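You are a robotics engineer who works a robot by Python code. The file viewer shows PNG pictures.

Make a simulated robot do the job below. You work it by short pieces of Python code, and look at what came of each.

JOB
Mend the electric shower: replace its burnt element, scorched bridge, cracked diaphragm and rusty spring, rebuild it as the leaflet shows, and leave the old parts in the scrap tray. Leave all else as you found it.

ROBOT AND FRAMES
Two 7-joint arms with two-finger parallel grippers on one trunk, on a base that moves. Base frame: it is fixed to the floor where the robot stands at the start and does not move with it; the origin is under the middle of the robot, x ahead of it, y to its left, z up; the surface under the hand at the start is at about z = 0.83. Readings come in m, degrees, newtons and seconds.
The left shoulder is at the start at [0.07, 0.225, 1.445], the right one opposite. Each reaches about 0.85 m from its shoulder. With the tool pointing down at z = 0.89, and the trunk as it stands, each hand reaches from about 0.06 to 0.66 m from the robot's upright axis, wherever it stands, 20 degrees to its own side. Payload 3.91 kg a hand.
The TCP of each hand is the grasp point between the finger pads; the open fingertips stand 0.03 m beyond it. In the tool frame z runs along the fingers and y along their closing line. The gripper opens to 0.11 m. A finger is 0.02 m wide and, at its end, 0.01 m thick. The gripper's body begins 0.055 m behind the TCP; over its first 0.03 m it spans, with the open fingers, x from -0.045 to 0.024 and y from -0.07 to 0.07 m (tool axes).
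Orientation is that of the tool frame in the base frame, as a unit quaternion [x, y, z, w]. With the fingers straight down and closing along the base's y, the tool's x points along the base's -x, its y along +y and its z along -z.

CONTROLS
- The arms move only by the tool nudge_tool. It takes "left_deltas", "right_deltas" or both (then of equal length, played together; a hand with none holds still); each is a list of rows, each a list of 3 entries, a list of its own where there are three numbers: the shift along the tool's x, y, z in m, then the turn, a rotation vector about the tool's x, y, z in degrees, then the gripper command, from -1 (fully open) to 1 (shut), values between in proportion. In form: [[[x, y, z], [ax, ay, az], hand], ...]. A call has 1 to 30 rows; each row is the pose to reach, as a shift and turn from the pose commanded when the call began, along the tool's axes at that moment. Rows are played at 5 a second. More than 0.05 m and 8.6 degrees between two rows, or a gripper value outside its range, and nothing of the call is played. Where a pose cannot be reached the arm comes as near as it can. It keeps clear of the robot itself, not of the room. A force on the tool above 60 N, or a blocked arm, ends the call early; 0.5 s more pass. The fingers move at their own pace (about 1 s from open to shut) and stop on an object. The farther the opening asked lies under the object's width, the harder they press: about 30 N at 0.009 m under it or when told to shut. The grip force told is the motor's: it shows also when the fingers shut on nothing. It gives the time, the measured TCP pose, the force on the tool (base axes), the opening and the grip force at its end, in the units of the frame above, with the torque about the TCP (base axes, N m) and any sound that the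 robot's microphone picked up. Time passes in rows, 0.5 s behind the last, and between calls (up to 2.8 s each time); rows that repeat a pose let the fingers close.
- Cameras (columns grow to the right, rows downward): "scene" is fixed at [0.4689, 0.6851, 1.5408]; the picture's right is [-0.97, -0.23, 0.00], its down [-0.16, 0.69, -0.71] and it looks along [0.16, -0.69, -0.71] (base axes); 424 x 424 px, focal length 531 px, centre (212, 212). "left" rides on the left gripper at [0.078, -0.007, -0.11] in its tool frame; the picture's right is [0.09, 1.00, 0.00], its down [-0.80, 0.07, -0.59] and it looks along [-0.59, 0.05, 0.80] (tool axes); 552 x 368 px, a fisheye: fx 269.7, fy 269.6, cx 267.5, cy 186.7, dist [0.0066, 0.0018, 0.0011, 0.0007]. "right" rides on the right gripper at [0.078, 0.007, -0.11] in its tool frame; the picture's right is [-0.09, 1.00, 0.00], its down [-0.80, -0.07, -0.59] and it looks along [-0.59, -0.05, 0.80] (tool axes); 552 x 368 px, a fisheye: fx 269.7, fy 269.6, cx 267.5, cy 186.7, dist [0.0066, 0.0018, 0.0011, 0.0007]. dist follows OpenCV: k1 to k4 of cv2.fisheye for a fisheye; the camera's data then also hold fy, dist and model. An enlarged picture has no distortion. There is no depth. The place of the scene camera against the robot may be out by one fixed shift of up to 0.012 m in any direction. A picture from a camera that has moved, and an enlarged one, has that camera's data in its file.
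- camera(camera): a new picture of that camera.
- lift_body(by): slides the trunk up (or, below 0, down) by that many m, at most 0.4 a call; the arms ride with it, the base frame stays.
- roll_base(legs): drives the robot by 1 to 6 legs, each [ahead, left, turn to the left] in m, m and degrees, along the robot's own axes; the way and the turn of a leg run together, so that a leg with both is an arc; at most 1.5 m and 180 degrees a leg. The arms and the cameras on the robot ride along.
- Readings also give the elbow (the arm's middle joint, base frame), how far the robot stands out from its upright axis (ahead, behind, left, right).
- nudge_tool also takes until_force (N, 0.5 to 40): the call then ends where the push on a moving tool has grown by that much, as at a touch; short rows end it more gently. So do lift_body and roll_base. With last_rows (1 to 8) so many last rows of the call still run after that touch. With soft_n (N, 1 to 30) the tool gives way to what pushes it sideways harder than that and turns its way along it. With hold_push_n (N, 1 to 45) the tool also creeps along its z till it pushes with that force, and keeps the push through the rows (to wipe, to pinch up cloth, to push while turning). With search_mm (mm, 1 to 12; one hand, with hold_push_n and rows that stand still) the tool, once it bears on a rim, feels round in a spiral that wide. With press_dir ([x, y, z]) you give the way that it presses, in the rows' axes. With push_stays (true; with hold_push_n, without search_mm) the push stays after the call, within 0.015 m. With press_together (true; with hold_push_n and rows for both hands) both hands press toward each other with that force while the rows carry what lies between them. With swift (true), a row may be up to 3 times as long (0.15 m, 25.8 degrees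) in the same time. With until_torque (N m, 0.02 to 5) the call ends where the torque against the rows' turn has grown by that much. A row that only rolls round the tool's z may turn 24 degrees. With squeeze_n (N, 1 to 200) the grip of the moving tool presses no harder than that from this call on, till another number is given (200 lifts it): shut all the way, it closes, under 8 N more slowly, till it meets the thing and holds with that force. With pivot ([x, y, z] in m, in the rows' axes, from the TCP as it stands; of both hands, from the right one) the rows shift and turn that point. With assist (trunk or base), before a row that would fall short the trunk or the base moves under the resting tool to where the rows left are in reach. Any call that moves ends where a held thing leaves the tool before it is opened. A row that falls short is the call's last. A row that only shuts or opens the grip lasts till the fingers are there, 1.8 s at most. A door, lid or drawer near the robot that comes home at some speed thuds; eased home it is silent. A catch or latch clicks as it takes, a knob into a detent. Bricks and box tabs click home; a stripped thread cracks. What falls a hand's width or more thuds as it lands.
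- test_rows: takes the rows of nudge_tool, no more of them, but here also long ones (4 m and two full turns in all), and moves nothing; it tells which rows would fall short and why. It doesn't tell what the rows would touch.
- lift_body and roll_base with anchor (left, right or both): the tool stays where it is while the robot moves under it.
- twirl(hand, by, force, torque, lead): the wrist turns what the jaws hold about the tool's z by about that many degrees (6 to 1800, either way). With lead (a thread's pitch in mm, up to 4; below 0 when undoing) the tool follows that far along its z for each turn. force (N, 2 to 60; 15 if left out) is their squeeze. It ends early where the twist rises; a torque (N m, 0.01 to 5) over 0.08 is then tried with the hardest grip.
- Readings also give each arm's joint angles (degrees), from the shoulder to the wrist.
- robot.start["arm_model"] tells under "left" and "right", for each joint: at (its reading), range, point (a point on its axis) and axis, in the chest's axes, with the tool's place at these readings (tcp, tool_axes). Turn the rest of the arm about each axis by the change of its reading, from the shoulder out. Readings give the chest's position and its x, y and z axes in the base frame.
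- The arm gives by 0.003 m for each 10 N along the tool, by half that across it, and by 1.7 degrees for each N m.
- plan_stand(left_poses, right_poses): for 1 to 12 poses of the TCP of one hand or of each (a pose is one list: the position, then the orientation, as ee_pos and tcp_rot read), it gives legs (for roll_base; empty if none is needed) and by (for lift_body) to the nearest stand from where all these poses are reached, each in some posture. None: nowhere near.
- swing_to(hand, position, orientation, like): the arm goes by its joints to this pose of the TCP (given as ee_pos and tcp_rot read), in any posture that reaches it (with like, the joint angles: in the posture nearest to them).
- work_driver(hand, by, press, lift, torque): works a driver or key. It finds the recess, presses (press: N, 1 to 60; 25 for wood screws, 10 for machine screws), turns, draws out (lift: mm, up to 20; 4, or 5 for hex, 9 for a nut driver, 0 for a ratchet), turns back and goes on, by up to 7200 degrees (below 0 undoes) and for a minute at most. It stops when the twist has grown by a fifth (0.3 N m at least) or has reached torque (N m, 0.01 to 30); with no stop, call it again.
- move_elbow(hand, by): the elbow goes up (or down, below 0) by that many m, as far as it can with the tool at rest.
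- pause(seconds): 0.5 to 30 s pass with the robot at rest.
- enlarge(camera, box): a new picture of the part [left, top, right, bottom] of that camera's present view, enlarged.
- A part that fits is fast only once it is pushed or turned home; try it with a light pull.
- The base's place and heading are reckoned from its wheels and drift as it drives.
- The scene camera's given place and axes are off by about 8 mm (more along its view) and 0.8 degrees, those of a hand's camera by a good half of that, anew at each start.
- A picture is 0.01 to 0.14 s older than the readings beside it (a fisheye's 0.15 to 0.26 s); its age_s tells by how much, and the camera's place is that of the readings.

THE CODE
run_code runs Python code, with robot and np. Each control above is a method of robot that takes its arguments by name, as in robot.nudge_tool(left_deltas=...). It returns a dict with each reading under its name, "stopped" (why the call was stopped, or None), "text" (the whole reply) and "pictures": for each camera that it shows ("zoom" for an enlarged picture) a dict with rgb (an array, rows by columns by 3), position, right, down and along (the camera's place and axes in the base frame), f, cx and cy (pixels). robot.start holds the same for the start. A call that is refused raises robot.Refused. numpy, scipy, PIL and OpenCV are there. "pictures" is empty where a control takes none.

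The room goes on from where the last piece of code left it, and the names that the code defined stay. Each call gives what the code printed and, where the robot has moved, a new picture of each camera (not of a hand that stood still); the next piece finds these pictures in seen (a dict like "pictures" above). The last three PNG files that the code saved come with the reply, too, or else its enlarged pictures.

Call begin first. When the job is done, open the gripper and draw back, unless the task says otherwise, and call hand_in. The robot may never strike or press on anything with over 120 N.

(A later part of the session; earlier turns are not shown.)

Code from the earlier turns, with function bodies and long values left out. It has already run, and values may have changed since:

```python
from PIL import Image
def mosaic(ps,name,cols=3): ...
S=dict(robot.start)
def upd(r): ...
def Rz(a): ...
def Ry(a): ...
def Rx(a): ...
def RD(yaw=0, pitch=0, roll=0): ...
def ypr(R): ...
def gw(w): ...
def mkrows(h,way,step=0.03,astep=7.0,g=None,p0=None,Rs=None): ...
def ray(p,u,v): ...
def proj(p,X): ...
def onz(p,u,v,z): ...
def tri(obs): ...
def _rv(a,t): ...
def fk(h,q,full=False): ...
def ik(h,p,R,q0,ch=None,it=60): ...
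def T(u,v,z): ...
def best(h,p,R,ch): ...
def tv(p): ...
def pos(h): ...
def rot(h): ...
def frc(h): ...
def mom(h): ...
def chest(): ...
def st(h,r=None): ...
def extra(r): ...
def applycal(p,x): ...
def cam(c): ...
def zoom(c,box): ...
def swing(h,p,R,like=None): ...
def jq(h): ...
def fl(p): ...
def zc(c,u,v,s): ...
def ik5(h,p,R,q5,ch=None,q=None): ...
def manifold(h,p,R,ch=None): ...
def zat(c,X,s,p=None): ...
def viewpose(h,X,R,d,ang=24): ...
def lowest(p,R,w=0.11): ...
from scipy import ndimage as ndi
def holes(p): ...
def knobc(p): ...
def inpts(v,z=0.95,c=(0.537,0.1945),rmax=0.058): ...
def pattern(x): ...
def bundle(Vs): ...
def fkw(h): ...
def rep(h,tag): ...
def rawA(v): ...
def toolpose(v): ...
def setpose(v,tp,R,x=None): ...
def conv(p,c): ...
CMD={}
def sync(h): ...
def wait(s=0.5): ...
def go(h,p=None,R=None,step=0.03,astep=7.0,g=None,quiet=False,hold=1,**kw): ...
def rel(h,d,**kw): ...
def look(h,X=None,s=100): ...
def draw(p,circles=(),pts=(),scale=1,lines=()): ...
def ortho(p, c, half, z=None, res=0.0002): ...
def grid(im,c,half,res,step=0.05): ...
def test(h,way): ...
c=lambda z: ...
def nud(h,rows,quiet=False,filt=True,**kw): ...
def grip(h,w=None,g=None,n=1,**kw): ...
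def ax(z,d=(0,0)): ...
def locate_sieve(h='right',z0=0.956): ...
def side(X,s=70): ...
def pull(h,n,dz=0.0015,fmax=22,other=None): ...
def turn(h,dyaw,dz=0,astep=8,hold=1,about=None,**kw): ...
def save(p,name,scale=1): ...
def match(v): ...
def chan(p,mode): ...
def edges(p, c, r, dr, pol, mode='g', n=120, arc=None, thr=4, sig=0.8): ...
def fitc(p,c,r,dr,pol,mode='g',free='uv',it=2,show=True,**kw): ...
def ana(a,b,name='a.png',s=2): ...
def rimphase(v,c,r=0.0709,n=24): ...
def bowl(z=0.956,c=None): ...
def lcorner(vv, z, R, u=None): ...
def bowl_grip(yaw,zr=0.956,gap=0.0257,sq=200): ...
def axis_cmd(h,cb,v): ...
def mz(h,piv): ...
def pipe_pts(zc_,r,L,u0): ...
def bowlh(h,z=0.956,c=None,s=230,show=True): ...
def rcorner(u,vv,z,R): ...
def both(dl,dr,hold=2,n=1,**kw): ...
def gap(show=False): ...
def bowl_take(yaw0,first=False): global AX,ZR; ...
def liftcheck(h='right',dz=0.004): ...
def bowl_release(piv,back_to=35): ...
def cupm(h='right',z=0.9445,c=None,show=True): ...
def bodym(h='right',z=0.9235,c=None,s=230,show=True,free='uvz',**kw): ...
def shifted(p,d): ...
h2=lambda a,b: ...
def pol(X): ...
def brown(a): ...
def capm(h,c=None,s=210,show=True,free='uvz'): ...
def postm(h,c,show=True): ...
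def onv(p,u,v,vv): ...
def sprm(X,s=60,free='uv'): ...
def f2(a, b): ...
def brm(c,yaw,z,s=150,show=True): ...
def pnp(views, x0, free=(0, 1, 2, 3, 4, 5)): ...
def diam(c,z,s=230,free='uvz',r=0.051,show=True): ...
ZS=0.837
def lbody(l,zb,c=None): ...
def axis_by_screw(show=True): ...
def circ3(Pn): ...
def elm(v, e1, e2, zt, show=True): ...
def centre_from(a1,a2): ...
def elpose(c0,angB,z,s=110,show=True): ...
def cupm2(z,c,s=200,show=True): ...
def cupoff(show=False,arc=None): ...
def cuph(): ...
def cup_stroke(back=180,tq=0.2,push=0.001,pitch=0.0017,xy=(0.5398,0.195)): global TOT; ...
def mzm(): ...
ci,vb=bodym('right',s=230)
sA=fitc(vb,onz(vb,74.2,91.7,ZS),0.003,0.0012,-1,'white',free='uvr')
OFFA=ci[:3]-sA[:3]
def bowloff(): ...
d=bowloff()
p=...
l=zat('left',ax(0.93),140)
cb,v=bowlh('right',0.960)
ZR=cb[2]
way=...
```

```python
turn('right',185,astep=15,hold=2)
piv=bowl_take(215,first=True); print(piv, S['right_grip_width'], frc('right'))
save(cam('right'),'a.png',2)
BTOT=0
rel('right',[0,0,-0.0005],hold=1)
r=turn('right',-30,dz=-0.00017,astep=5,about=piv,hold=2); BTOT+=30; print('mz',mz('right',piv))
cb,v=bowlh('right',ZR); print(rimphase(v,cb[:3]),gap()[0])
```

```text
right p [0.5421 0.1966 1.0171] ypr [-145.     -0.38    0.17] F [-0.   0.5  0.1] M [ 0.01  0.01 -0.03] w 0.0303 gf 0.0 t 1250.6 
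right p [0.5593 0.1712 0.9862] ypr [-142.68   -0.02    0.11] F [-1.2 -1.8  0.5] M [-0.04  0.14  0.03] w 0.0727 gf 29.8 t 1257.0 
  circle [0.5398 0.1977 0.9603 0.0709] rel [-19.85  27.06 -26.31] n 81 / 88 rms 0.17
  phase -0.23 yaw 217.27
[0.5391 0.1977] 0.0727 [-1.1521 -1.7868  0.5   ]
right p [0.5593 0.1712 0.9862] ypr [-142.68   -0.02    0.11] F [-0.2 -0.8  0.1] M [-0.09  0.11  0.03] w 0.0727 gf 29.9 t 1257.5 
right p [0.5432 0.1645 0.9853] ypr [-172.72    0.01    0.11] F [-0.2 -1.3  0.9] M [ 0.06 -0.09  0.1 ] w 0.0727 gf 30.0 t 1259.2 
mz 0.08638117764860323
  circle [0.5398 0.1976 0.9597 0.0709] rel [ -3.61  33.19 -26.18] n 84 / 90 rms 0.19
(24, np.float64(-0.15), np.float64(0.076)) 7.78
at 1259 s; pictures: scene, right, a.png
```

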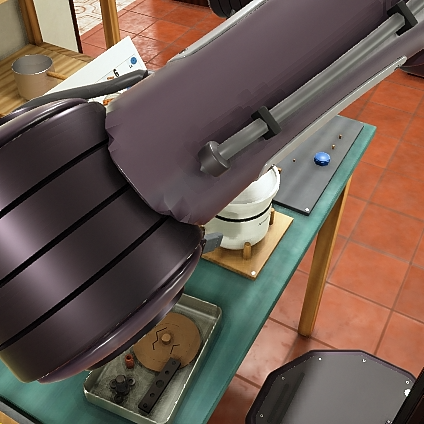

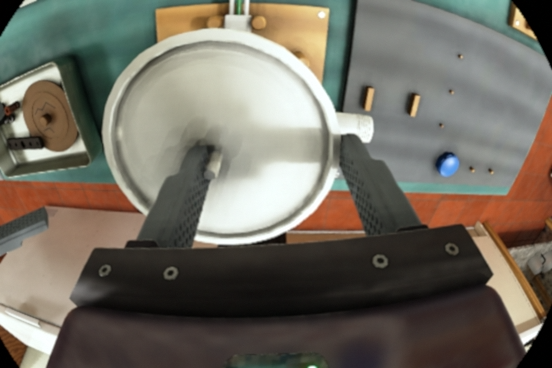

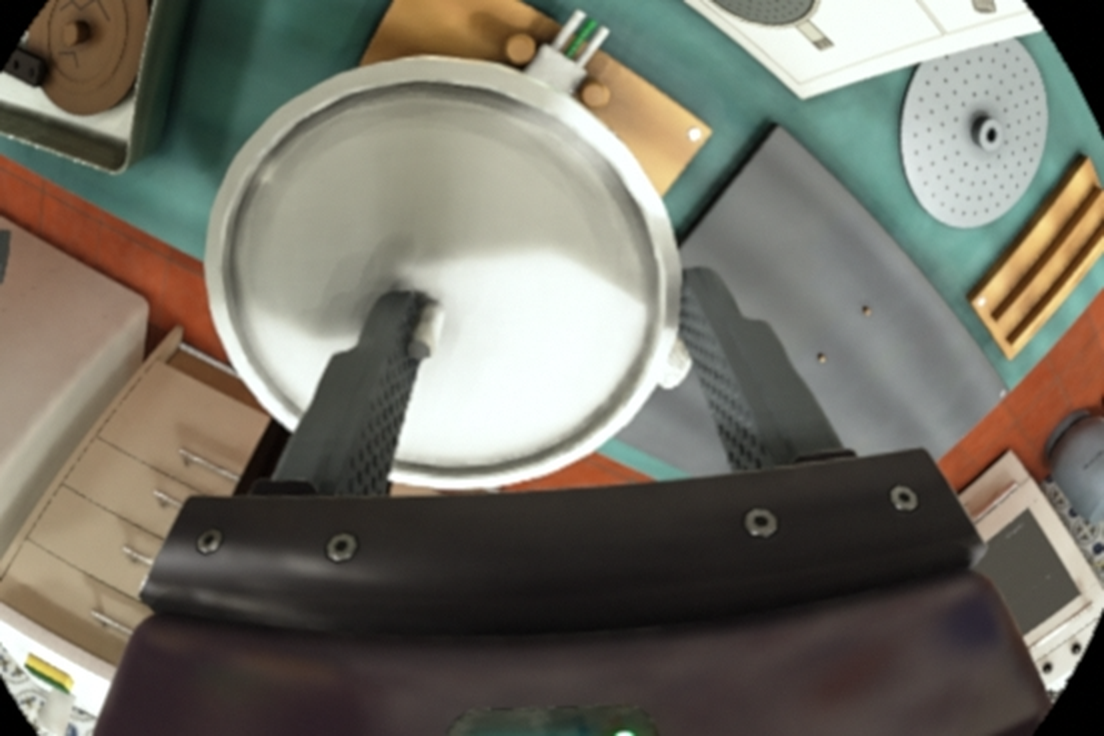

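```python
def bowl_turn(n,step=30):
    global BTOT
    for i in range(n):
        r=turn('right',-step,dz=-0.002*step/360,astep=5,about=piv,hold=2); BTOT+=step; m=mz('right',piv); print('   mz %.2f'%m,'BTOT',BTOT)
        if r['stopped'] or 'out of reach' in r['text'] or m>0.33: return False
    return True
ok=bowl_turn(5)
cb,v=bowlh('right',ZR); print(rimphase(v,cb[:3]),gap()[0])
l=zat('left',ax(0.93),140); save(fl(l),'l.png',2)
```

```text
right p [0.5276 0.1665 0.9856] ypr [157.21  -0.14   0.29] F [-1.1 -0.4 -0.3] M [-0.01  0.02  0.12] w 0.0727 gf 30.0 t 1260.9 
   mz 0.09 BTOT 60
right p [0.5132 0.1792 0.9876] ypr [127.09  -0.25   0.04] F [0.1 1.3 0.9] M [-0.01 -0.05  0.04] w 0.0727 gf 30.1 t 1262.6 
   mz 0.01 BTOT 90
right p [0.507  0.1939 0.9854] ypr [97.08 -0.25 -0.06] F [ 0.3 -0.6  1.7] M [-0.02 -0.11  0.02] w 0.0727 gf 30.0 t 1264.6 
   mz 0.04 BTOT 120
right p [0.5095 0.2119 0.9847] ypr [67.34 -0.15  0.05] F [-0.2 -0.6  0. ] M [-0.01 -0.02  0.1 ] w 0.0725 gf 29.5 t 1266.2 
   mz 0.12 BTOT 150
right p [0.5195 0.225  0.9859] ypr [37.09 -0.02  0.11] F [ 0.4 -2.3  0.2] M [-0.26 -0.11  0.03] w 0.0725 gf 30.0 t 1267.9 
   mz 0.06 BTOT 180
  circle [0.5399 0.1973 0.9597 0.0709] rel [ 19.79 -27.11 -26.16] n 84 / 90 rms 0.21
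(24, np.float64(-0.03), np.float64(0.075)) 7.07
at 1268 s; pictures: scene, right, l.png
```

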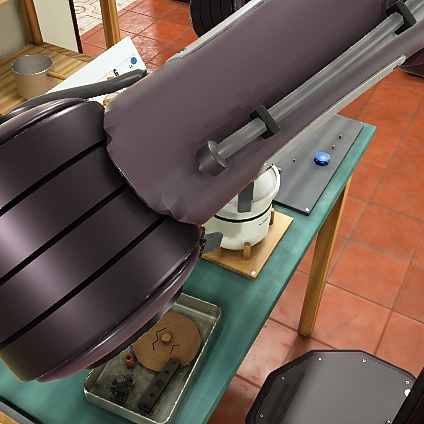

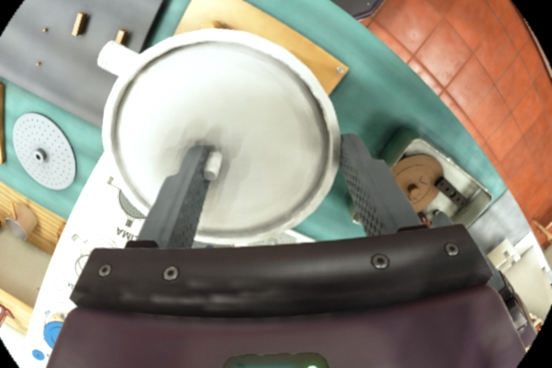

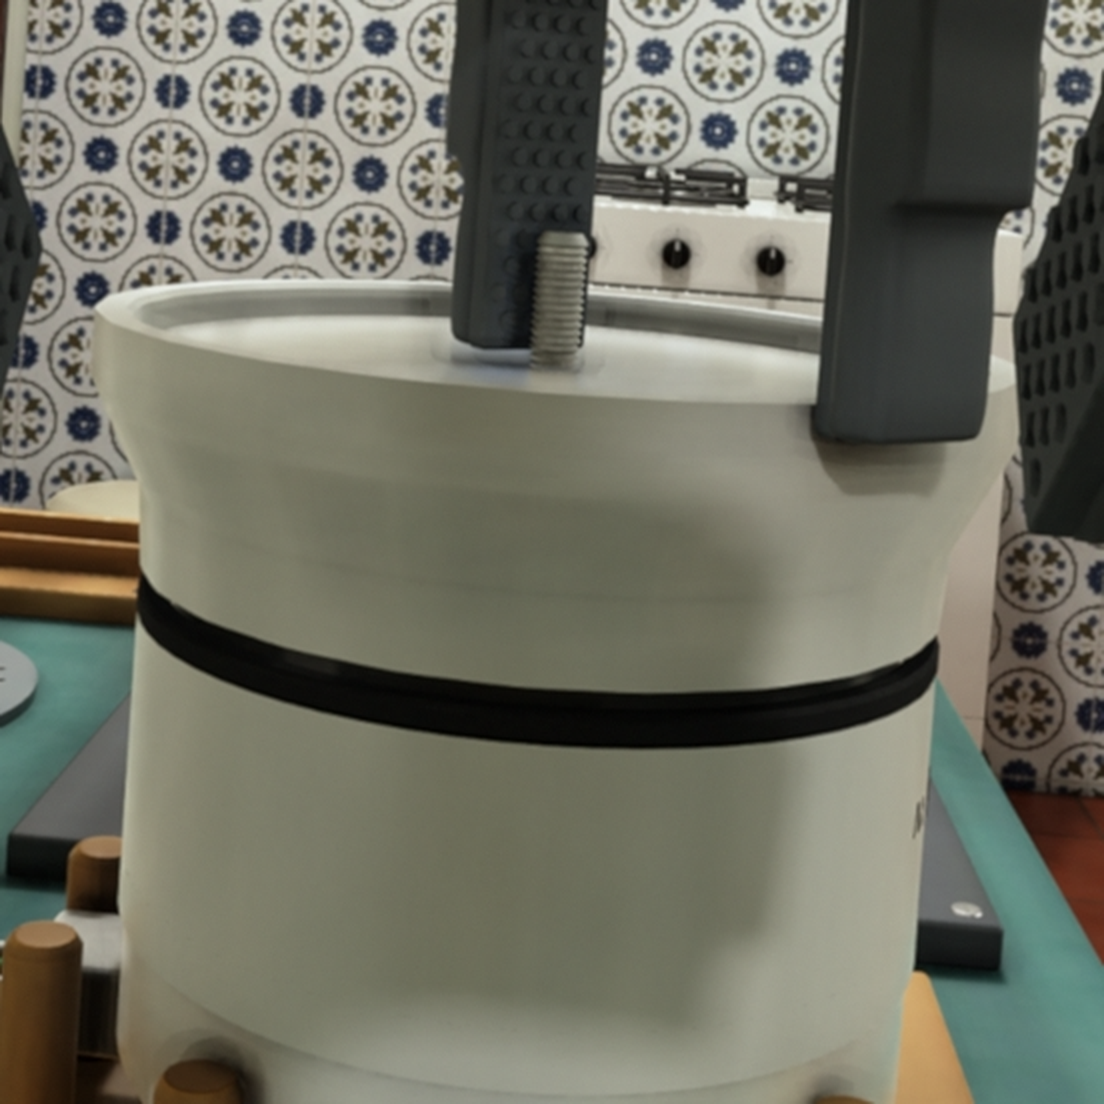

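```python
for k in range(2):
    bowl_release(piv,back_to=215); ZR-=0.0005
    piv=bowl_take(215); print(piv,S['right_grip_width'])
    rel('right',[0,0,-0.0004],hold=1,quiet=True)
    ok=bowl_turn(4,45)
    cb,v=bowlh('right',ZR); print(rimphase(v,cb[:3]),'gap',gap()[0])
    if not ok: break
l=zat('left',ax(0.93),140); save(fl(l),'l.png',1)
```

```text
right p [0.5208 0.2242 0.9848] ypr [37.09 -0.06  0.34] F [0.  0.  0.4] M [-0.01 -0.01 -0.01] w 0.0898 gf 0.1 t 1269.8 
right p [0.5594 0.1699 0.9935] ypr [-145.     -0.04    0.23] F [ 0.5 -0.2 -0.4] M [0.   0.   0.01] w 0.0898 gf 0.1 t 1275.6 
right p [0.5585 0.1711 0.986 ] ypr [-142.57    0.13   -0.09] F [0.5 1.2 0.9] M [ 0.1  -0.05 -0.02] w 0.0726 gf 29.9 t 1278.8 
  circle [0.5382 0.1979 0.9593 0.0709] rel [-20.24  27.2  -26.25] n 84 / 92 rms 0.18
  phase 0.11 yaw 217.61
[0.5384 0.1973] 0.0726
right p [0.5338 0.164  0.9853] ypr [172.57   0.18  -0.27] F [3.1 0.4 3.2] M [ 0.08 -0.16  0.07] w 0.0728 gf 30.0 t 1281.6 
   mz 0.17 BTOT 225
right p [0.5115 0.1768 0.9852] ypr [127.6   -0.    -0.41] F [1.4 1.6 4.5] M [ 0.06 -0.18  0.12] w 0.0728 gf 29.9 t 1283.9 
   mz 0.11 BTOT 270
right p [0.5045 0.2014 0.9847] ypr [82.49 -0.16 -0.38] F [ 3.2 -0.   2.5] M [-0.09 -0.2   0.11] w 0.0728 gf 29.8 t 1286.5 
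   mz 0.10 BTOT 315
right p [0.5188 0.2231 0.9852] ypr [37.43  0.02 -0.11] F [ 3.3 -0.3  2.5] M [-0.01 -0.02  0.18] w 0.0728 gf 30.5 t 1288.7 
   mz 0.10 BTOT 360
  circle [0.5394 0.1962 0.9593 0.0709] rel [ 20.62 -26.87 -25.94] n 81 / 95 rms 0.20
(24, np.float64(0.32), np.float64(0.065)) gap 5.97
right p [0.5176 0.2234 0.9851] ypr [37.43 -0.06  0.34] F [ 0.2 -0.   0.2] M [-0.02 -0.01  0.  ] w 0.0899 gf 0.2 t 1289.9 
right p [0.5581 0.1693 0.9917] ypr [-145.11   -0.11   -0.02] F [ 1.   1.1 -0.3] M [-0.04 -0.   -0.01] w 0.0899 gf 0.1 t 1295.7 
right p [0.5594 0.17   0.9835] ypr [-142.32    0.25   -0.07] F [1.  0.7 0.7] M [-0.04 -0.02 -0.03] w 0.0731 gf 29.7 t 1298.9 
  circle [0.5382 0.1974 0.9589 0.0709] rel [-21.11  26.61 -25.02] n 84 / 93 rms 0.16
  phase 0.27 yaw 217.77
[0.5385 0.1971] 0.0731
right p [0.5349 0.1634 0.9826] ypr [172.57   0.07  -0.25] F [0.1 2.2 2.6] M [ 0.06 -0.02  0.06] w 0.0731 gf 30.0 t 1301.7 
   mz 0.06 BTOT 405
right p [0.5121 0.1753 0.9823] ypr [127.76   0.06  -0.32] F [0.4 2.2 2.2] M [ 0.02 -0.08  0.04] w 0.0731 gf 29.8 t 1304.1 
   mz -0.01 BTOT 450
right p [0.5054 0.201  0.9823] ypr [83.   -0.1  -0.06] F [1.6 1.7 0. ] M [-0.02 -0.07  0.11] w 0.0731 gf 30.3 t 1306.4 
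   mz 0.05 BTOT 495
right p [0.5176 0.2228 0.9824] ypr [37.79 -0.18 -0.27] F [3.1 0.4 1.5] M [-0.14 -0.11  0.13] w 0.0731 gf 29.9 t 1308.7 
   mz 0.04 BTOT 540
  circle [0.5397 0.1968 0.9583 0.0709] rel [ 21.47 -26.27 -24.5 ] n 67 / 86 rms 0.23
(24, np.float64(0.71), np.float64(0.065)) gap 4.95
at 1309 s; pictures: scene, right, l.png
```

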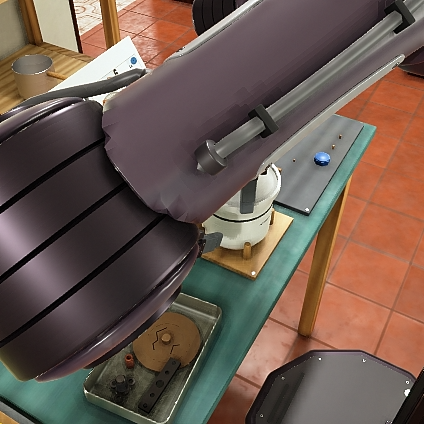

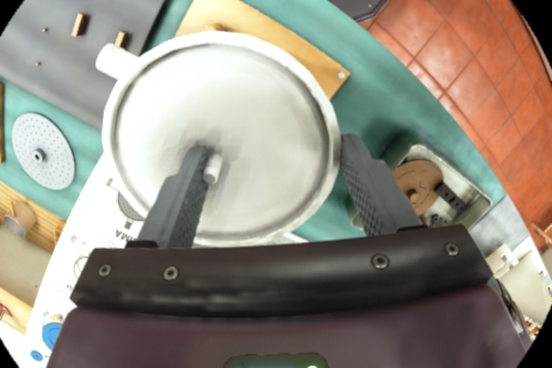

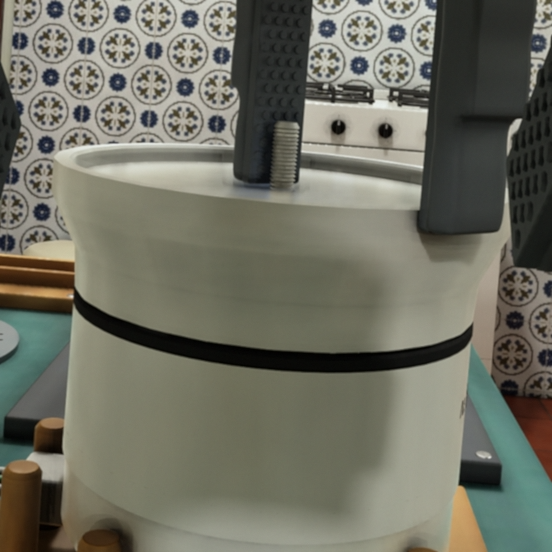

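```python
bowl_release(piv,back_to=230); ZR-=0.0005
piv=bowl_take(230); print(piv,S['right_grip_width'])
rel('right',[0,0,-0.0004],hold=1,quiet=True)
ok=bowl_turn(3,30)
if ok: ok=bowl_turn(7,15)
cb,v=bowlh('right',ZR); print(rimphase(v,cb[:3]),'gap',gap()[0])
l=zat('left',ax(0.93),140); save(fl(l),'l.png',1)
```

```text
right p [0.5172 0.2235 0.9813] ypr [37.68 -0.04  0.23] F [-1.2  0.1 -0.1] M [ 0.02 -0.03  0.  ] w 0.0895 gf 0.1 t 1309.9 
right p [0.5644 0.176  0.9912] ypr [-130.17    0.      0.  ] F [-0.2  0.9 -0.1] M [0.03 0.01 0.  ] w 0.0895 gf 0.2 t 1315.9 
right p [0.565  0.1749 0.9843] ypr [-126.55    0.33    0.11] F [0.8 0.4 0. ] M [-0.05 -0.13  0.02] w 0.0723 gf 29.9 t 1319.0 
  circle [0.5379 0.1952 0.9588 0.0709] rel [-27.33  20.   -25.35] n 78 / 91 rms 0.19
  phase 0.94 yaw 233.44
[0.5384 0.1974] 0.0723
right p [0.5518 0.1671 0.9828] ypr [-156.66    0.34    0.02] F [ 1.2 -0.7  0.3] M [-0.12 -0.16 -0.03] w 0.0723 gf 29.9 t 1321.2 
   mz -0.00 BTOT 570
right p [0.5352 0.1634 0.9831] ypr [173.51   0.18  -0.27] F [0.5 2.4 0.1] M [0.09 0.01 0.1 ] w 0.0723 gf 30.2 t 1322.9 
   mz 0.11 BTOT 600
right p [0.5178 0.1687 0.9826] ypr [143.54   0.1   -0.31] F [ 1.1  0.8 -0.1] M [ 0.07 -0.01  0.14] w 0.0723 gf 29.5 t 1324.6 
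   mz 0.15 BTOT 630
right p [0.5118 0.1761 0.9826] ypr [128.33   0.06  -0.32] F [2.5 0.1 0. ] M [ 0.03 -0.11  0.06] w 0.0723 gf 29.7 t 1325.7 
   mz 0.11 BTOT 645
right p [0.5079 0.1824 0.9814] ypr [113.29   0.01  -0.16] F [ 2.8  0.8 -0.1] M [ 0.02 -0.09  0.04] w 0.0723 gf 29.8 t 1326.8 
   mz 0.06 BTOT 660
right p [0.5049 0.1916 0.9822] ypr [98.3  -0.33 -0.14] F [ 1.9 -0.2  0. ] M [-0.04 -0.11  0.09] w 0.0723 gf 29.9 t 1328.0 
   mz 0.11 BTOT 675
right p [0.5057 0.2006 0.9839] ypr [83.98 -0.03 -0.16] F [ 3.  -0.6 -0.3] M [-0.01 -0.04  0.35] w 0.0724 gf 29.3 t 1329.0 
   mz 0.36 BTOT 690
  circle [0.5391 0.197  0.9581 0.0709] rel [ 34.    -3.06 -24.92] n 69 / 92 rms 0.27
(24, np.float64(3.96), np.float64(0.079)) gap 4.24
at 1329 s; pictures: scene, right, l.png
```

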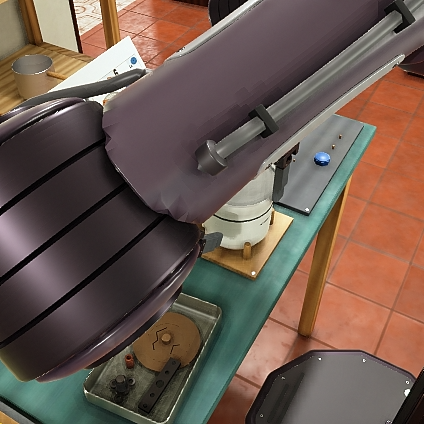

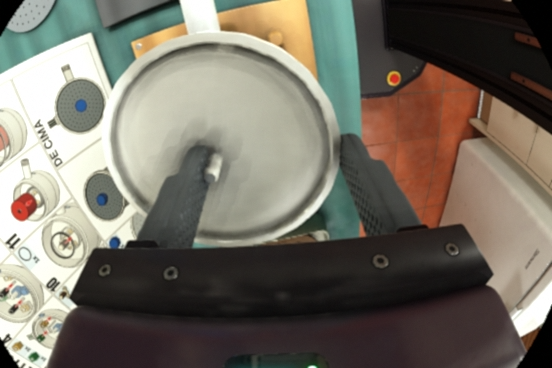

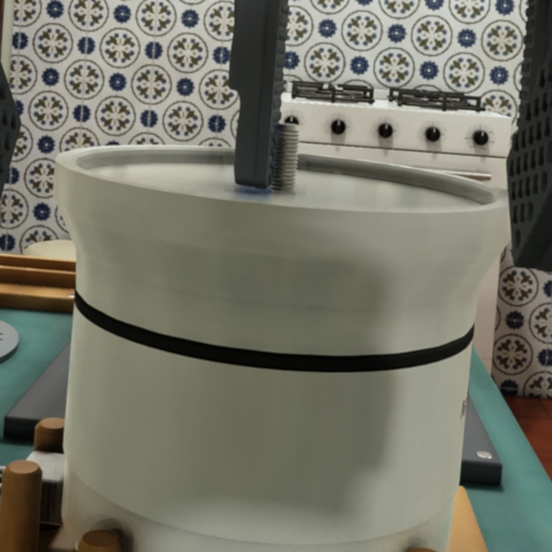

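```python
turn('right',2,astep=2,about=piv,hold=1)
grip('right',w=0.09,n=3)
rel('right',[0,0,0.035],step=0.01,hold=1)
go('right',ax(1.02),RD(90,0),g=gw(0.03),hold=3)
cb,v=bowlh('right',0.957); AX=cb[:2].copy(); ZR=cb[2]; PH0=rimphase(v,cb[:3]); print(PH0)
def pipedir(v,c):
    out=[]
    for rr_ in (0.082,0.09):
        a=np.radians(np.linspace(-110,-70,161)); X=np.c_[c[0]+rr_*np.cos(a),c[1]+rr_*np.sin(a),np.full(161,0.9005)]
        uv=proj(v,X); g=ndi.map_coordinates(chan(v,'white'),[uv[:,1],uv[:,0]],order=1); m=g>(g.min()+g.max())/2
        out.append(np.degrees(a[m].mean()))
    return np.round(out,2)
print('pipe',pipedir(v,cb))
save(v,'b.png',1)
PIV=np.array([AX[0],AX[1]-0.0205,ZR+0.0245])
test('right',[(PIV+[0,-0.02,0.04],RD(90,-55)),(PIV,RD(90,-55))])
go('right',PIV+[0,-0.015,0.04],RD(90,-55))
go('right',PIV+[0,-0.004,0.008],RD(90,-55),step=0.008,hold=3,until_force=4)
l=zat('left',ax(0.968),70); save(fl(l),'l.png',1); save(zat('right',ax(0.968),110)['rgb'][::-1,::-1],'a.png',1)
```

```text
right p [0.5046 0.1993 0.9807] ypr [84.81  0.1  -0.35] F [ 3.2 -0.7 -0.3] M [ 0.02 -0.16 -0.14] w 0.0723 gf 28.9 t 1329.6 
right p [0.5041 0.1993 0.9811] ypr [85.22 -0.35 -0.1 ] F [-0.   0.1 -0.8] M [ 0.01 -0.01 -0.02] w 0.0902 gf 0.0 t 1330.8 
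right p [0.5035 0.1999 1.0182] ypr [85.22 -0.35 -0.1 ] F [-0.6  0.2  0.2] M [ 0.02 -0.03  0.01] w 0.0902 gf 0.0 t 1332.3 
right p [0.5387 0.1956 1.0192] ypr [89.9  -0.02  0.41] F [0.4 0.9 0.7] M [ 0.01 -0.01  0.  ] w 0.03 gf 0.0 t 1333.4 
  circle [0.5385 0.1971 0.9557 0.0709] rel [ -0.4    0.79 -63.41] n 102 / 103 rms 0.14
(24, np.float64(4.28), np.float64(0.084))
pipe [-90.25 -79.05]
every row is in reach
right p [0.5379 0.1609 1.0196] ypr [ 90.39 -54.69  -0.26] F [-0.4  0.1 -0.3] M [ 0.02  0.02 -0.02] w 0.0301 gf 0.1 t 1335.6 
right p [0.5378 0.1731 0.9876] ypr [ 90.12 -55.09   0.22] F [-0.2 -0.5  0.2] M [-0.02  0.   -0.01] w 0.0301 gf 0.0 t 1337.7
at 1338 s; pictures: scene, right, b.png, l.png, a.png
```

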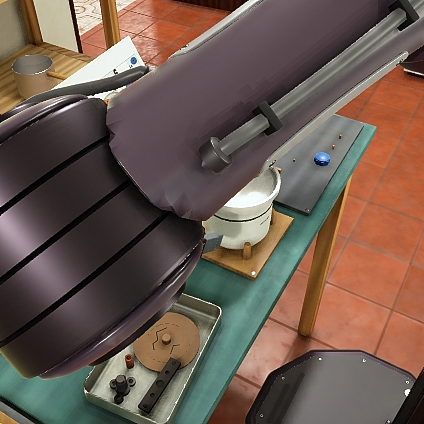

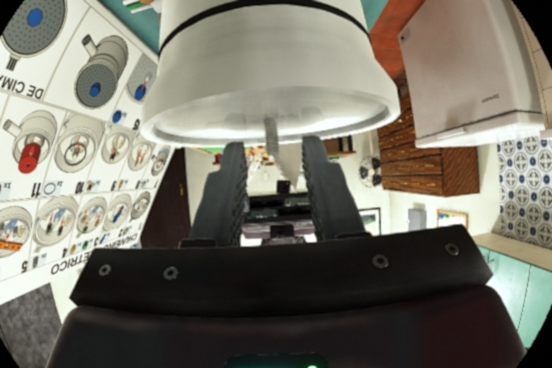

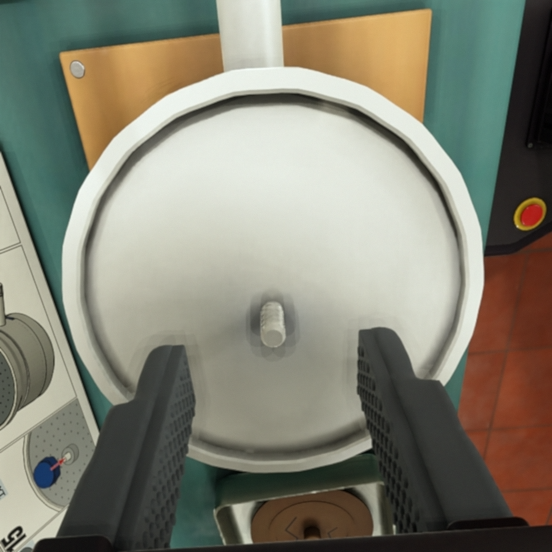

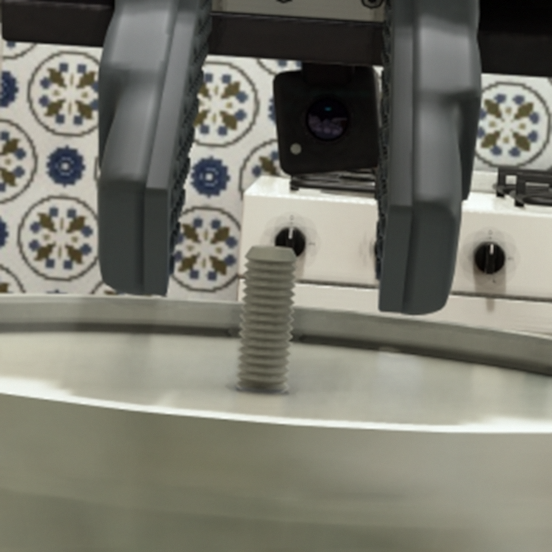

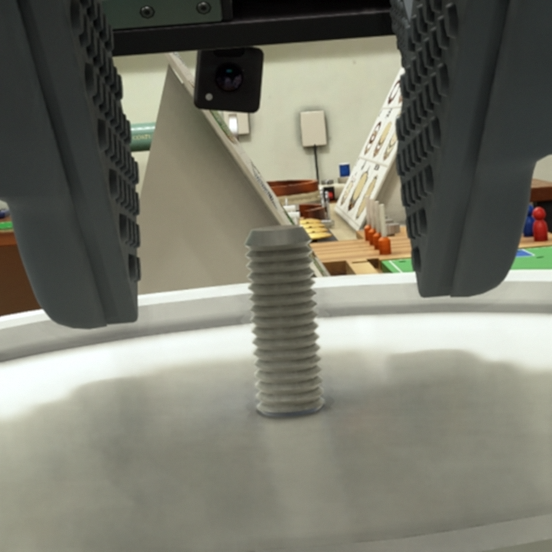

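```python
rel('right',[0.0008,0.004,-0.0075],step=0.003,hold=3,until_force=4)
l=zat('left',ax(0.968),70); a1=zat('right',ax(0.968),110)
grip('right',g=1,n=3); wait(0.5); st('right')
def lpose(azim,z,r=0.0676): return (np.array([AX[0]+r*np.cos(np.radians(azim)),AX[1]+r*np.sin(np.radians(azim)),z]),RD(azim+90,0))
AZ0=4.28+7.5+105   # middle of a facet
test('left',[([0.53,0.33,1.04],RD(-110,-20)),lpose(AZ0,1.03),lpose(AZ0,0.981),lpose(AZ0-15,0.981),lpose(AZ0-30,0.981)])
mosaic([fl(l),fl(a1)],'m.png',2)
```

```text
right p [0.5403 0.1757 0.9804] ypr [ 90.12 -55.09   0.22] F [-0.4  1.  -0.5] M [0.01 0.01 0.  ] w 0.0301 gf 0.0 t 1339.1 
right p [0.5382 0.176  0.9801] ypr [ 90.04 -55.23  -0.18] F [ 0.1 -0.3  0.4] M [ 0.05 -0.05  0.04] w 0.0065 gf 29.8 t 1340.5 
right p [0.5382 0.176  0.9801] ypr [ 90.04 -55.23  -0.18] F [ 0.  -1.5 -0.2] M [0.05 0.02 0.04] w 0.0065 gf 30.3 t 1341.0 
every row is in reach
at 1341 s; pictures: scene, right, m.png
```

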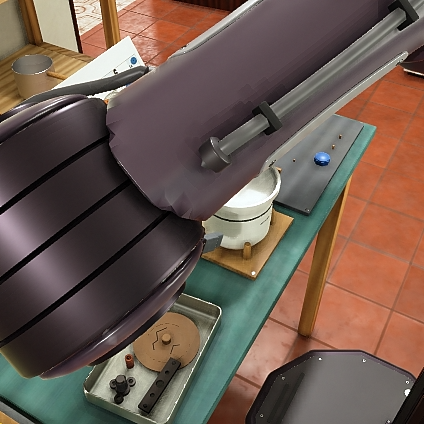

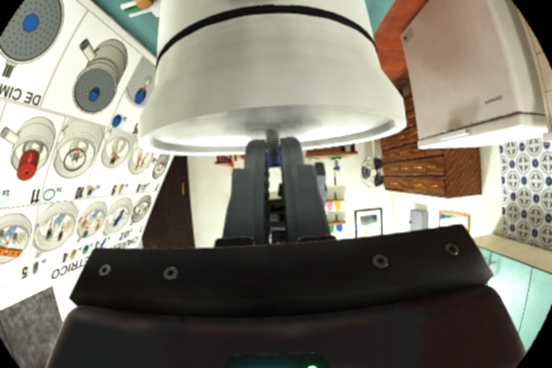

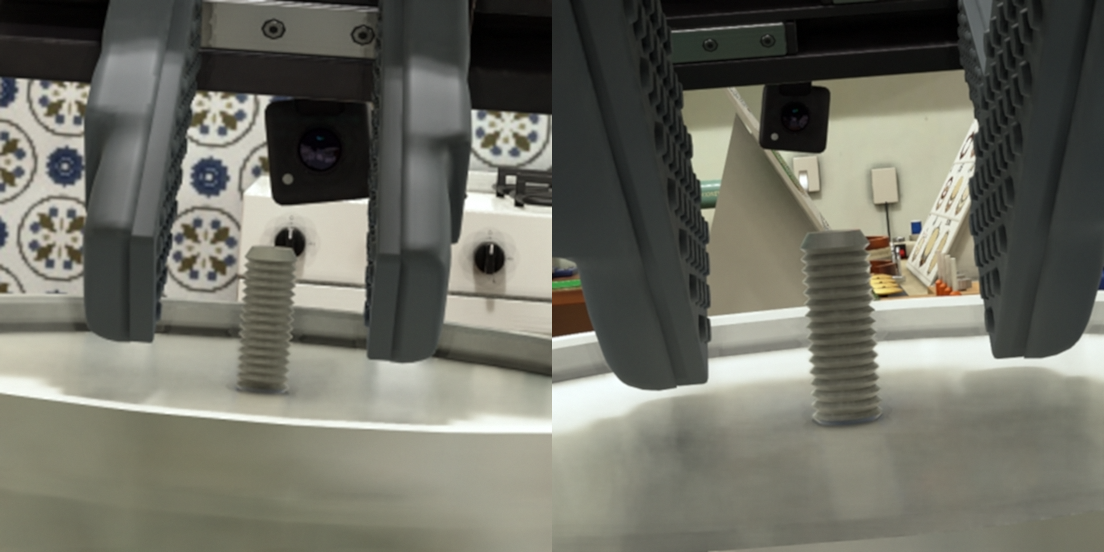

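```python
go('left',[0.53,0.33,1.04],RD(-110,-20),g=gw(0.024),squeeze_n=200)
go('left',*lpose(AZ0,1.03,0.075))
go('left',*lpose(AZ0,1.002),step=0.01,hold=3,until_force=4)
cl,vl=bowlh('left',ZR,s=320); print(rimphase(vl,cl[:3]))
save(draw(vl,[(cl[:3],cl[3])],[],2),'b.png')
st('right')
```

```text
left p [0.5302 0.3292 1.0435] ypr [-109.95  -19.57    0.1 ] F [0.1 0.1 0.5] M [ 0.01 -0.04  0.  ] w 0.0243 gf 0.1 t 1343.4 
left p [0.5054 0.2635 1.0319] ypr [-153.44   -0.2    -0.36] F [-0.3 -0.5  0. ] M [ 0.01 -0.01  0.02] w 0.0243 gf 0.0 t 1346.1 
left p [0.5081 0.2575 1.0028] ypr [-153.22   -0.12    0.1 ] F [-0.3  0.5  0. ] M [-0.01  0.02  0.  ] w 0.0243 gf 0.1 t 1348.0 
  circle [0.5388 0.1943 0.9557 0.0709] rel [ 30.99 -62.69 -46.39] n 76 / 84 rms 0.17
(24, np.float64(4.7), np.float64(0.057))
right p [0.5396 0.1753 0.9805] ypr [ 90.04 -55.23  -0.18] F [0.9 0.2 0.2] M [-0.04 -0.03  0.03] w 0.0065 gf 30.0 t 1348.0
at 1348 s; pictures: scene, left, b.png
```

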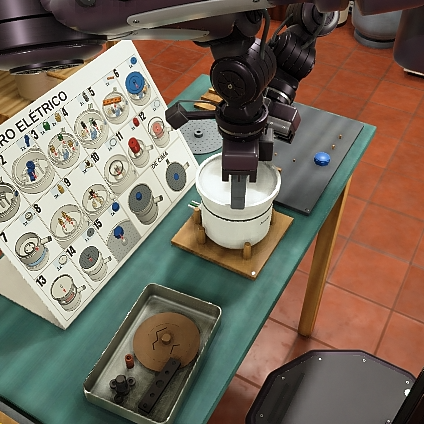

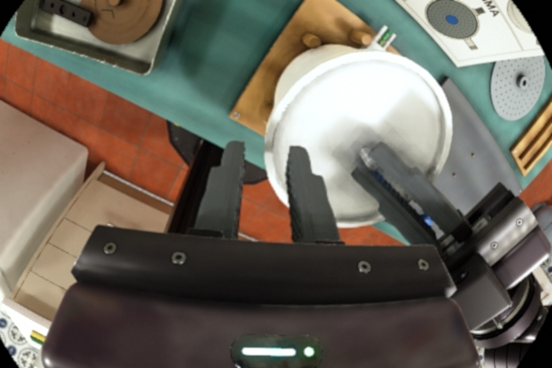

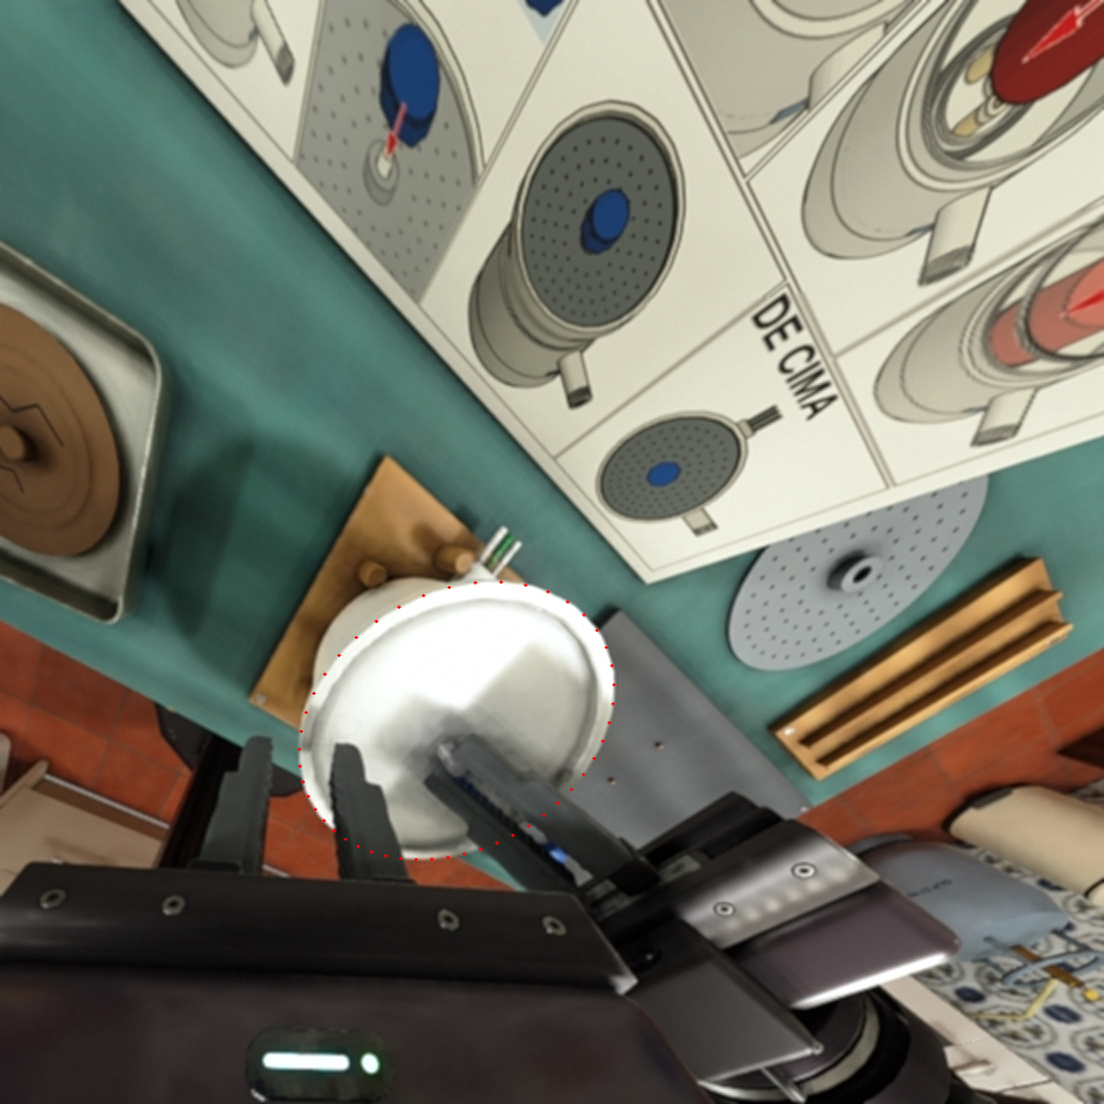

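```python
e=np.array([np.cos(np.radians(AZ0)),np.sin(np.radians(AZ0)),0])
d=cl[:3]-vl['P']+0.0676*e
rel('left',d+[0,0,0.032],step=0.005,hold=3,until_force=4)
cl,vl=bowlh('left',ZR,s=260)
d=cl[:3]-vl['P']+0.0676*e; print(d*1000)
r=rel('left',[d[0]*0.8,d[1]*0.8,d[2]+0.0252],step=0.002,hold=3,until_force=3)
cl,vl=bowlh('left',ZR,s=260); d=cl[:3]-vl['P']+0.0676*e; print(d*1000)
save(zat('left',vl['P']-[0,0,0.026],110),'b.png',1); save(zat('right',vl['P']-[0,0,0.026],110)['rgb'][::-1,::-1],'a.png',1)
```

```text
left p [0.5078 0.2547 0.9889] ypr [-153.22   -0.24    0.09] F [-0.8  0.4  0. ] M [0.03 0.04 0.03] w 0.0243 gf 0.1 t 1349.4 
  circle [0.5382 0.194  0.9562 0.0709] rel [ 30.7  -60.13 -32.38] n 82 / 88 rms 0.16
[  0.2415   0.2187 -32.3835]
left p [0.5066 0.2554 0.9809] ypr [-153.22   -0.12    0.1 ] F [0.6 0.3 0.7] M [0.   0.02 0.  ] w 0.0243 gf 0.0 t 1351.0 
  circle [0.5388 0.1943 0.9559 0.0709] rel [ 31.25 -61.01 -25.13] n 83 / 89 rms 0.19
[  0.7873  -0.6623 -25.1327]
at 1351 s; pictures: scene, left, b.png, a.png
```

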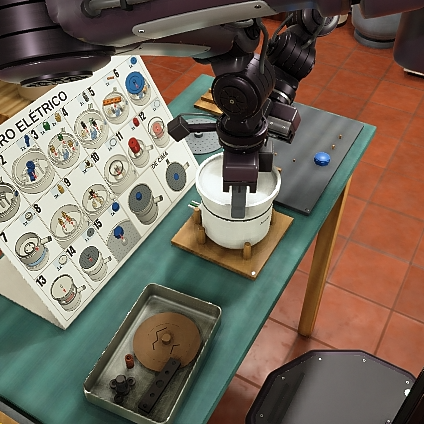

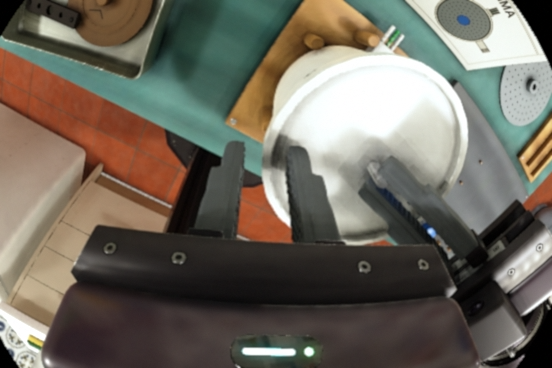

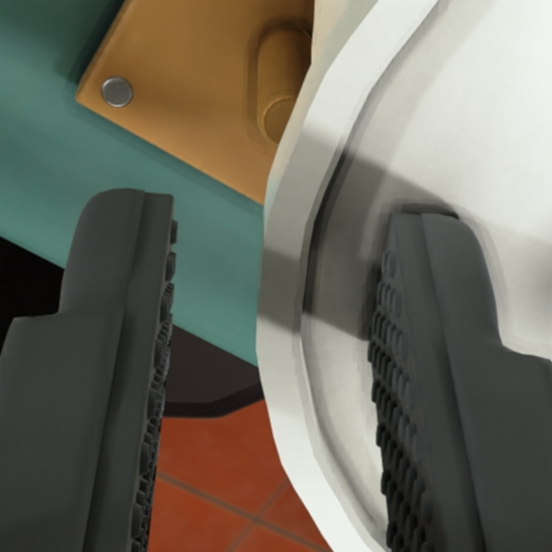

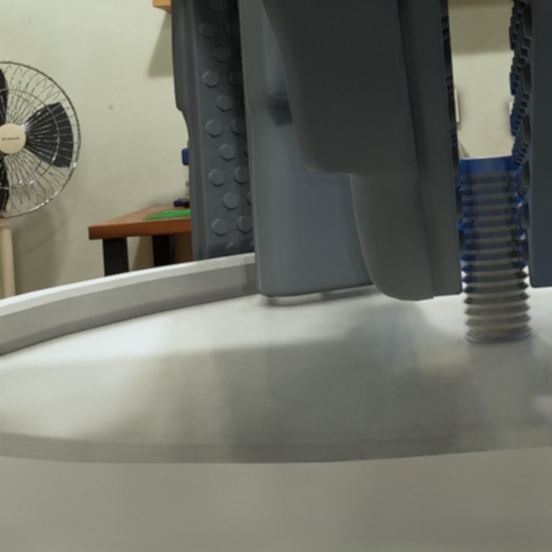

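```python
rel('left',[0.0005,-0.0006,0],hold=2)
grip('left',g=1,n=3); wait(0.5)
cl,vl=bowlh('left',ZR,s=260); pivL=axis_cmd('left',cl,vl); axL=cl[:2].copy(); print(pivL,rimphase(vl,cl[:3]))
def tq():
    return mz('left',axL), mz('right',AX)
print(tq(),frc('left'),frc('right'))
LT=0
for i in range(9):
    r=turn('left',-3,dz=-0.00002,astep=1.5,about=pivL,hold=3); LT+=3
    a,b=tq(); print('  LT',LT,'torque L %.2f R %.2f'%(a,b),'right F',np.round(frc('right'),1),pos('right'))
    if r['stopped'] or a+b>0.9: break
cl,vl=bowlh('left',ZR,s=260); print(rimphase(vl,cl[:3]))
save(zat('left',vl['P']-[0,0,0.026],110),'b.png',1); save(cam('right'),'a.png',1)
```

```text
left p [0.5083 0.2538 0.9804] ypr [-153.22   -0.24    0.09] F [-0.4 -0.3 -0.2] M [ 0.01  0.01 -0.04] w 0.0243 gf 0.0 t 1351.7 
left p [0.5082 0.2547 0.9805] ypr [-152.75    0.34    0.03] F [0.8 2.1 0.4] M [ 0.02 -0.02  0.33] w 0.0047 gf 30.2 t 1352.9 
  circle [0.5385 0.1939 0.9551 0.0709] rel [ 30.58 -60.8  -24.8 ] n 62 / 71 rms 0.17
[0.5399 0.1939] (24, np.float64(4.19), np.float64(0.085))
(np.float64(0.16456114199291738), np.float64(-0.08039058172680152)) [0.9041 2.6519 0.6   ] [-0.0417  0.5082 -0.8   ]
left p [0.5108 0.2567 0.9807] ypr [-155.4     0.1     0.24] F [-2.   2.3  0.3] M [ 0.12 -0.09  0.53] w 0.0048 gf 30.0 t 1354.5 
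  LT 3 torque L 0.59 R -0.07 right F [ 2.2  1.7 -0.3] [0.5396 0.1755 0.9821]
left p [0.5129 0.2575 0.9816] ypr [-158.38    0.01   -0.23] F [-2.   3.6  3.6] M [0.11 0.   0.56] w 0.0048 gf 30.1 t 1355.6 
  LT 6 torque L 0.59 R -0.02 right F [ 2.1  1.3 -0.1] [0.5393 0.1755 0.9821]
left p [0.5169 0.2594 0.9804] ypr [-161.25    0.     -0.11] F [-3.1  2.   3.1] M [0.07 0.05 0.53] w 0.0048 gf 30.3 t 1356.7 
  LT 9 torque L 0.69 R -0.05 right F [1.9 2.1 0.3] [0.5394 0.1755 0.982 ]
left p [0.5198 0.2602 0.9816] ypr [-164.23   -0.23   -0.11] F [-5.3  0.9  2.4] M [0.09 0.05 0.51] w 0.0049 gf 30.2 t 1357.8 
  LT 12 torque L 0.85 R -0.05 right F [ 3.1  2.6 -1.3] [0.5396 0.1754 0.982 ]
left p [0.523  0.2621 0.9802] ypr [-167.32   -0.35   -0.33] F [-5.6  2.8  2.4] M [0.07 0.21 0.55] w 0.0051 gf 29.5 t 1358.9 
  LT 15 torque L 0.89 R -0.10 right F [ 2.8  1.3 -0.2] [0.5397 0.1753 0.982 ]
left p [0.5247 0.263  0.9814] ypr [-170.42   -0.47   -0.2 ] F [-7.4  1.6  4. ] M [0.07 0.2  0.57] w 0.0055 gf 30.0 t 1360.0 
  LT 18 torque L 1.06 R -0.11 right F [ 2.8  1.7 -0.6] [0.5398 0.1753 0.982 ]
  circle [0.5391 0.1964 0.9563 0.0709] rel [ 14.11 -65.87 -24.73] n 76 / 83 rms 0.22
(24, np.float64(5.66), np.float64(0.092))
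at 1360 s; pictures: scene, left, b.png, a.png
```

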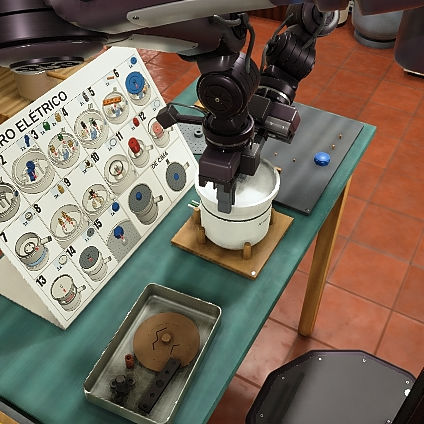

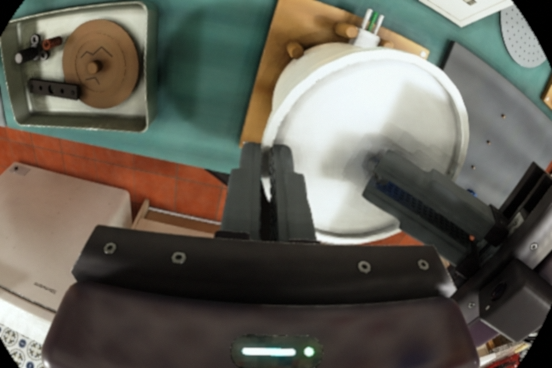

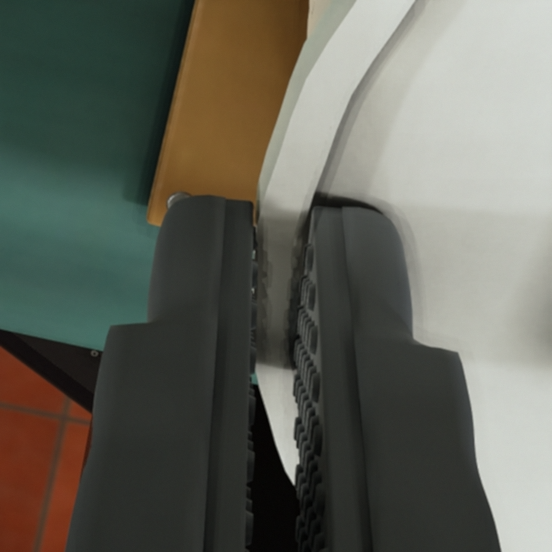

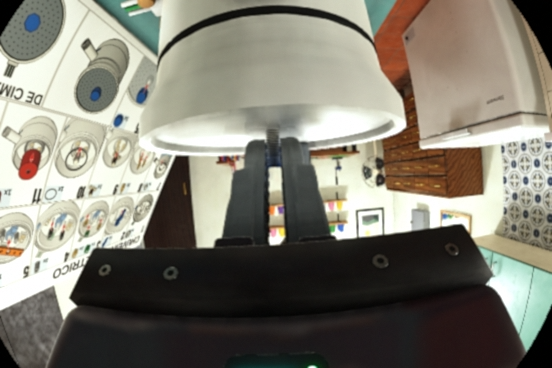

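```python
r=turn('left',-3,dz=-0.00002,astep=1.5,about=pivL,hold=3)
a,b=tq(); print('torque L %.2f R %.2f'%(a,b),'right F',np.round(frc('right'),1))
cl,vl=bowlh('left',ZR,s=260); print(rimphase(vl,cl[:3]))
r=turn('left',3,astep=1.5,about=pivL,hold=2); print(tq())
grip('left',w=0.024,n=2)
rel('left',[0,0,0.05],step=0.01,hold=1)
go('left',[0.53,0.33,1.04],RD(-110,-20),g=gw(0.08))
go('left',[0.54,0.365,0.985],RD(-90,-52),hold=2)
st('right')
grip('right',w=0.03,n=2)
go('right',CMD['right'][0]+[0,-0.015,0.04],None,step=0.012)
go('right',ax(1.025),RD(90,0),hold=3)
cb,v=bowlh('right',0.957); AX=cb[:2].copy(); ZR=cb[2]; print(rimphase(v,cb[:3]),pipedir(v,cb),'gap',gap()[0])
l=zat('left',ax(0.91),170); mosaic([v,fl(l)],'m.png',2); save(np.array(Image.open('m.png')),'m.png',1.6)
```

```text
left p [0.5281 0.2623 0.9815] ypr [-173.52   -0.57    0.05] F [-7.1  1.7  1.9] M [0.11 0.28 0.53] w 0.0056 gf 29.7 t 1361.1 
torque L 1.00 R -0.14 right F [3.2 1.5 0.1]
  circle [0.5396 0.1957 0.9567 0.0709] rel [ 10.65 -66.56 -24.58] n 74 / 81 rms 0.23
(24, np.float64(2.63), np.float64(0.083))
left p [0.5276 0.2623 0.9806] ypr [-170.65   -0.13   -0.34] F [-1.6  3.7  2.9] M [0.09 0.08 0.44] w 0.0048 gf 30.2 t 1362.1 
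(np.float64(0.5080525869877747), np.float64(-0.0638394393111237))
left p [0.528  0.2616 0.9841] ypr [-171.34   -0.11    0.12] F [0.3 0.1 0.5] M [-0.02 -0.02  0.01] w 0.0235 gf 0.2 t 1364.6 
left p [0.5276 0.2619 1.0318] ypr [-171.34   -0.11    0.12] F [0.7 0.5 0.3] M [0.   0.   0.01] w 0.0235 gf 0.0 t 1366.8 
left p [0.5307 0.3304 1.04  ] ypr [-109.89  -19.94    0.04] F [0.4 0.5 0. ] M [ 0.    0.   -0.02] w 0.08 gf 0.0 t 1369.3 
left p [0.5403 0.3635 0.9859] ypr [-90.61 -52.25   0.45] F [-0.5  0.1 -0.3] M [ 0.03 -0.01 -0.01] w 0.08 gf 0.1 t 1371.3 
right p [0.5388 0.176  0.9809] ypr [ 89.98 -54.85  -0.02] F [-0.   0.1 -2. ] M [-0.2   0.01  0.  ] w 0.0068 gf 29.7 t 1371.3 
right p [0.5403 0.1753 0.9814] ypr [ 90.06 -55.09  -0.22] F [ 0.3  0.4 -0.9] M [ 0.02  0.01 -0.02] w 0.0305 gf 0.1 t 1372.5 
right p [0.5396 0.1612 1.02  ] ypr [ 89.99 -55.15  -0.08] F [-0.2 -0.6  0.2] M [ 0.01 -0.03 -0.01] w 0.0305 gf 0.1 t 1373.9 
right p [0.5386 0.1966 1.0254] ypr [89.9  -0.18 -0.14] F [-0.9  0.4  0.1] M [-0.   -0.02 -0.01] w 0.0305 gf 0.0 t 1376.4 
  circle [0.5389 0.1993 0.9559 0.0709] rel [  0.41   2.31 -69.64] n 100 / 100 rms 0.16
(24, np.float64(3.3), np.float64(0.084)) [-91.25 -91.12] gap 4.08
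at 1376 s; pictures: scene, right, left, m.png
```

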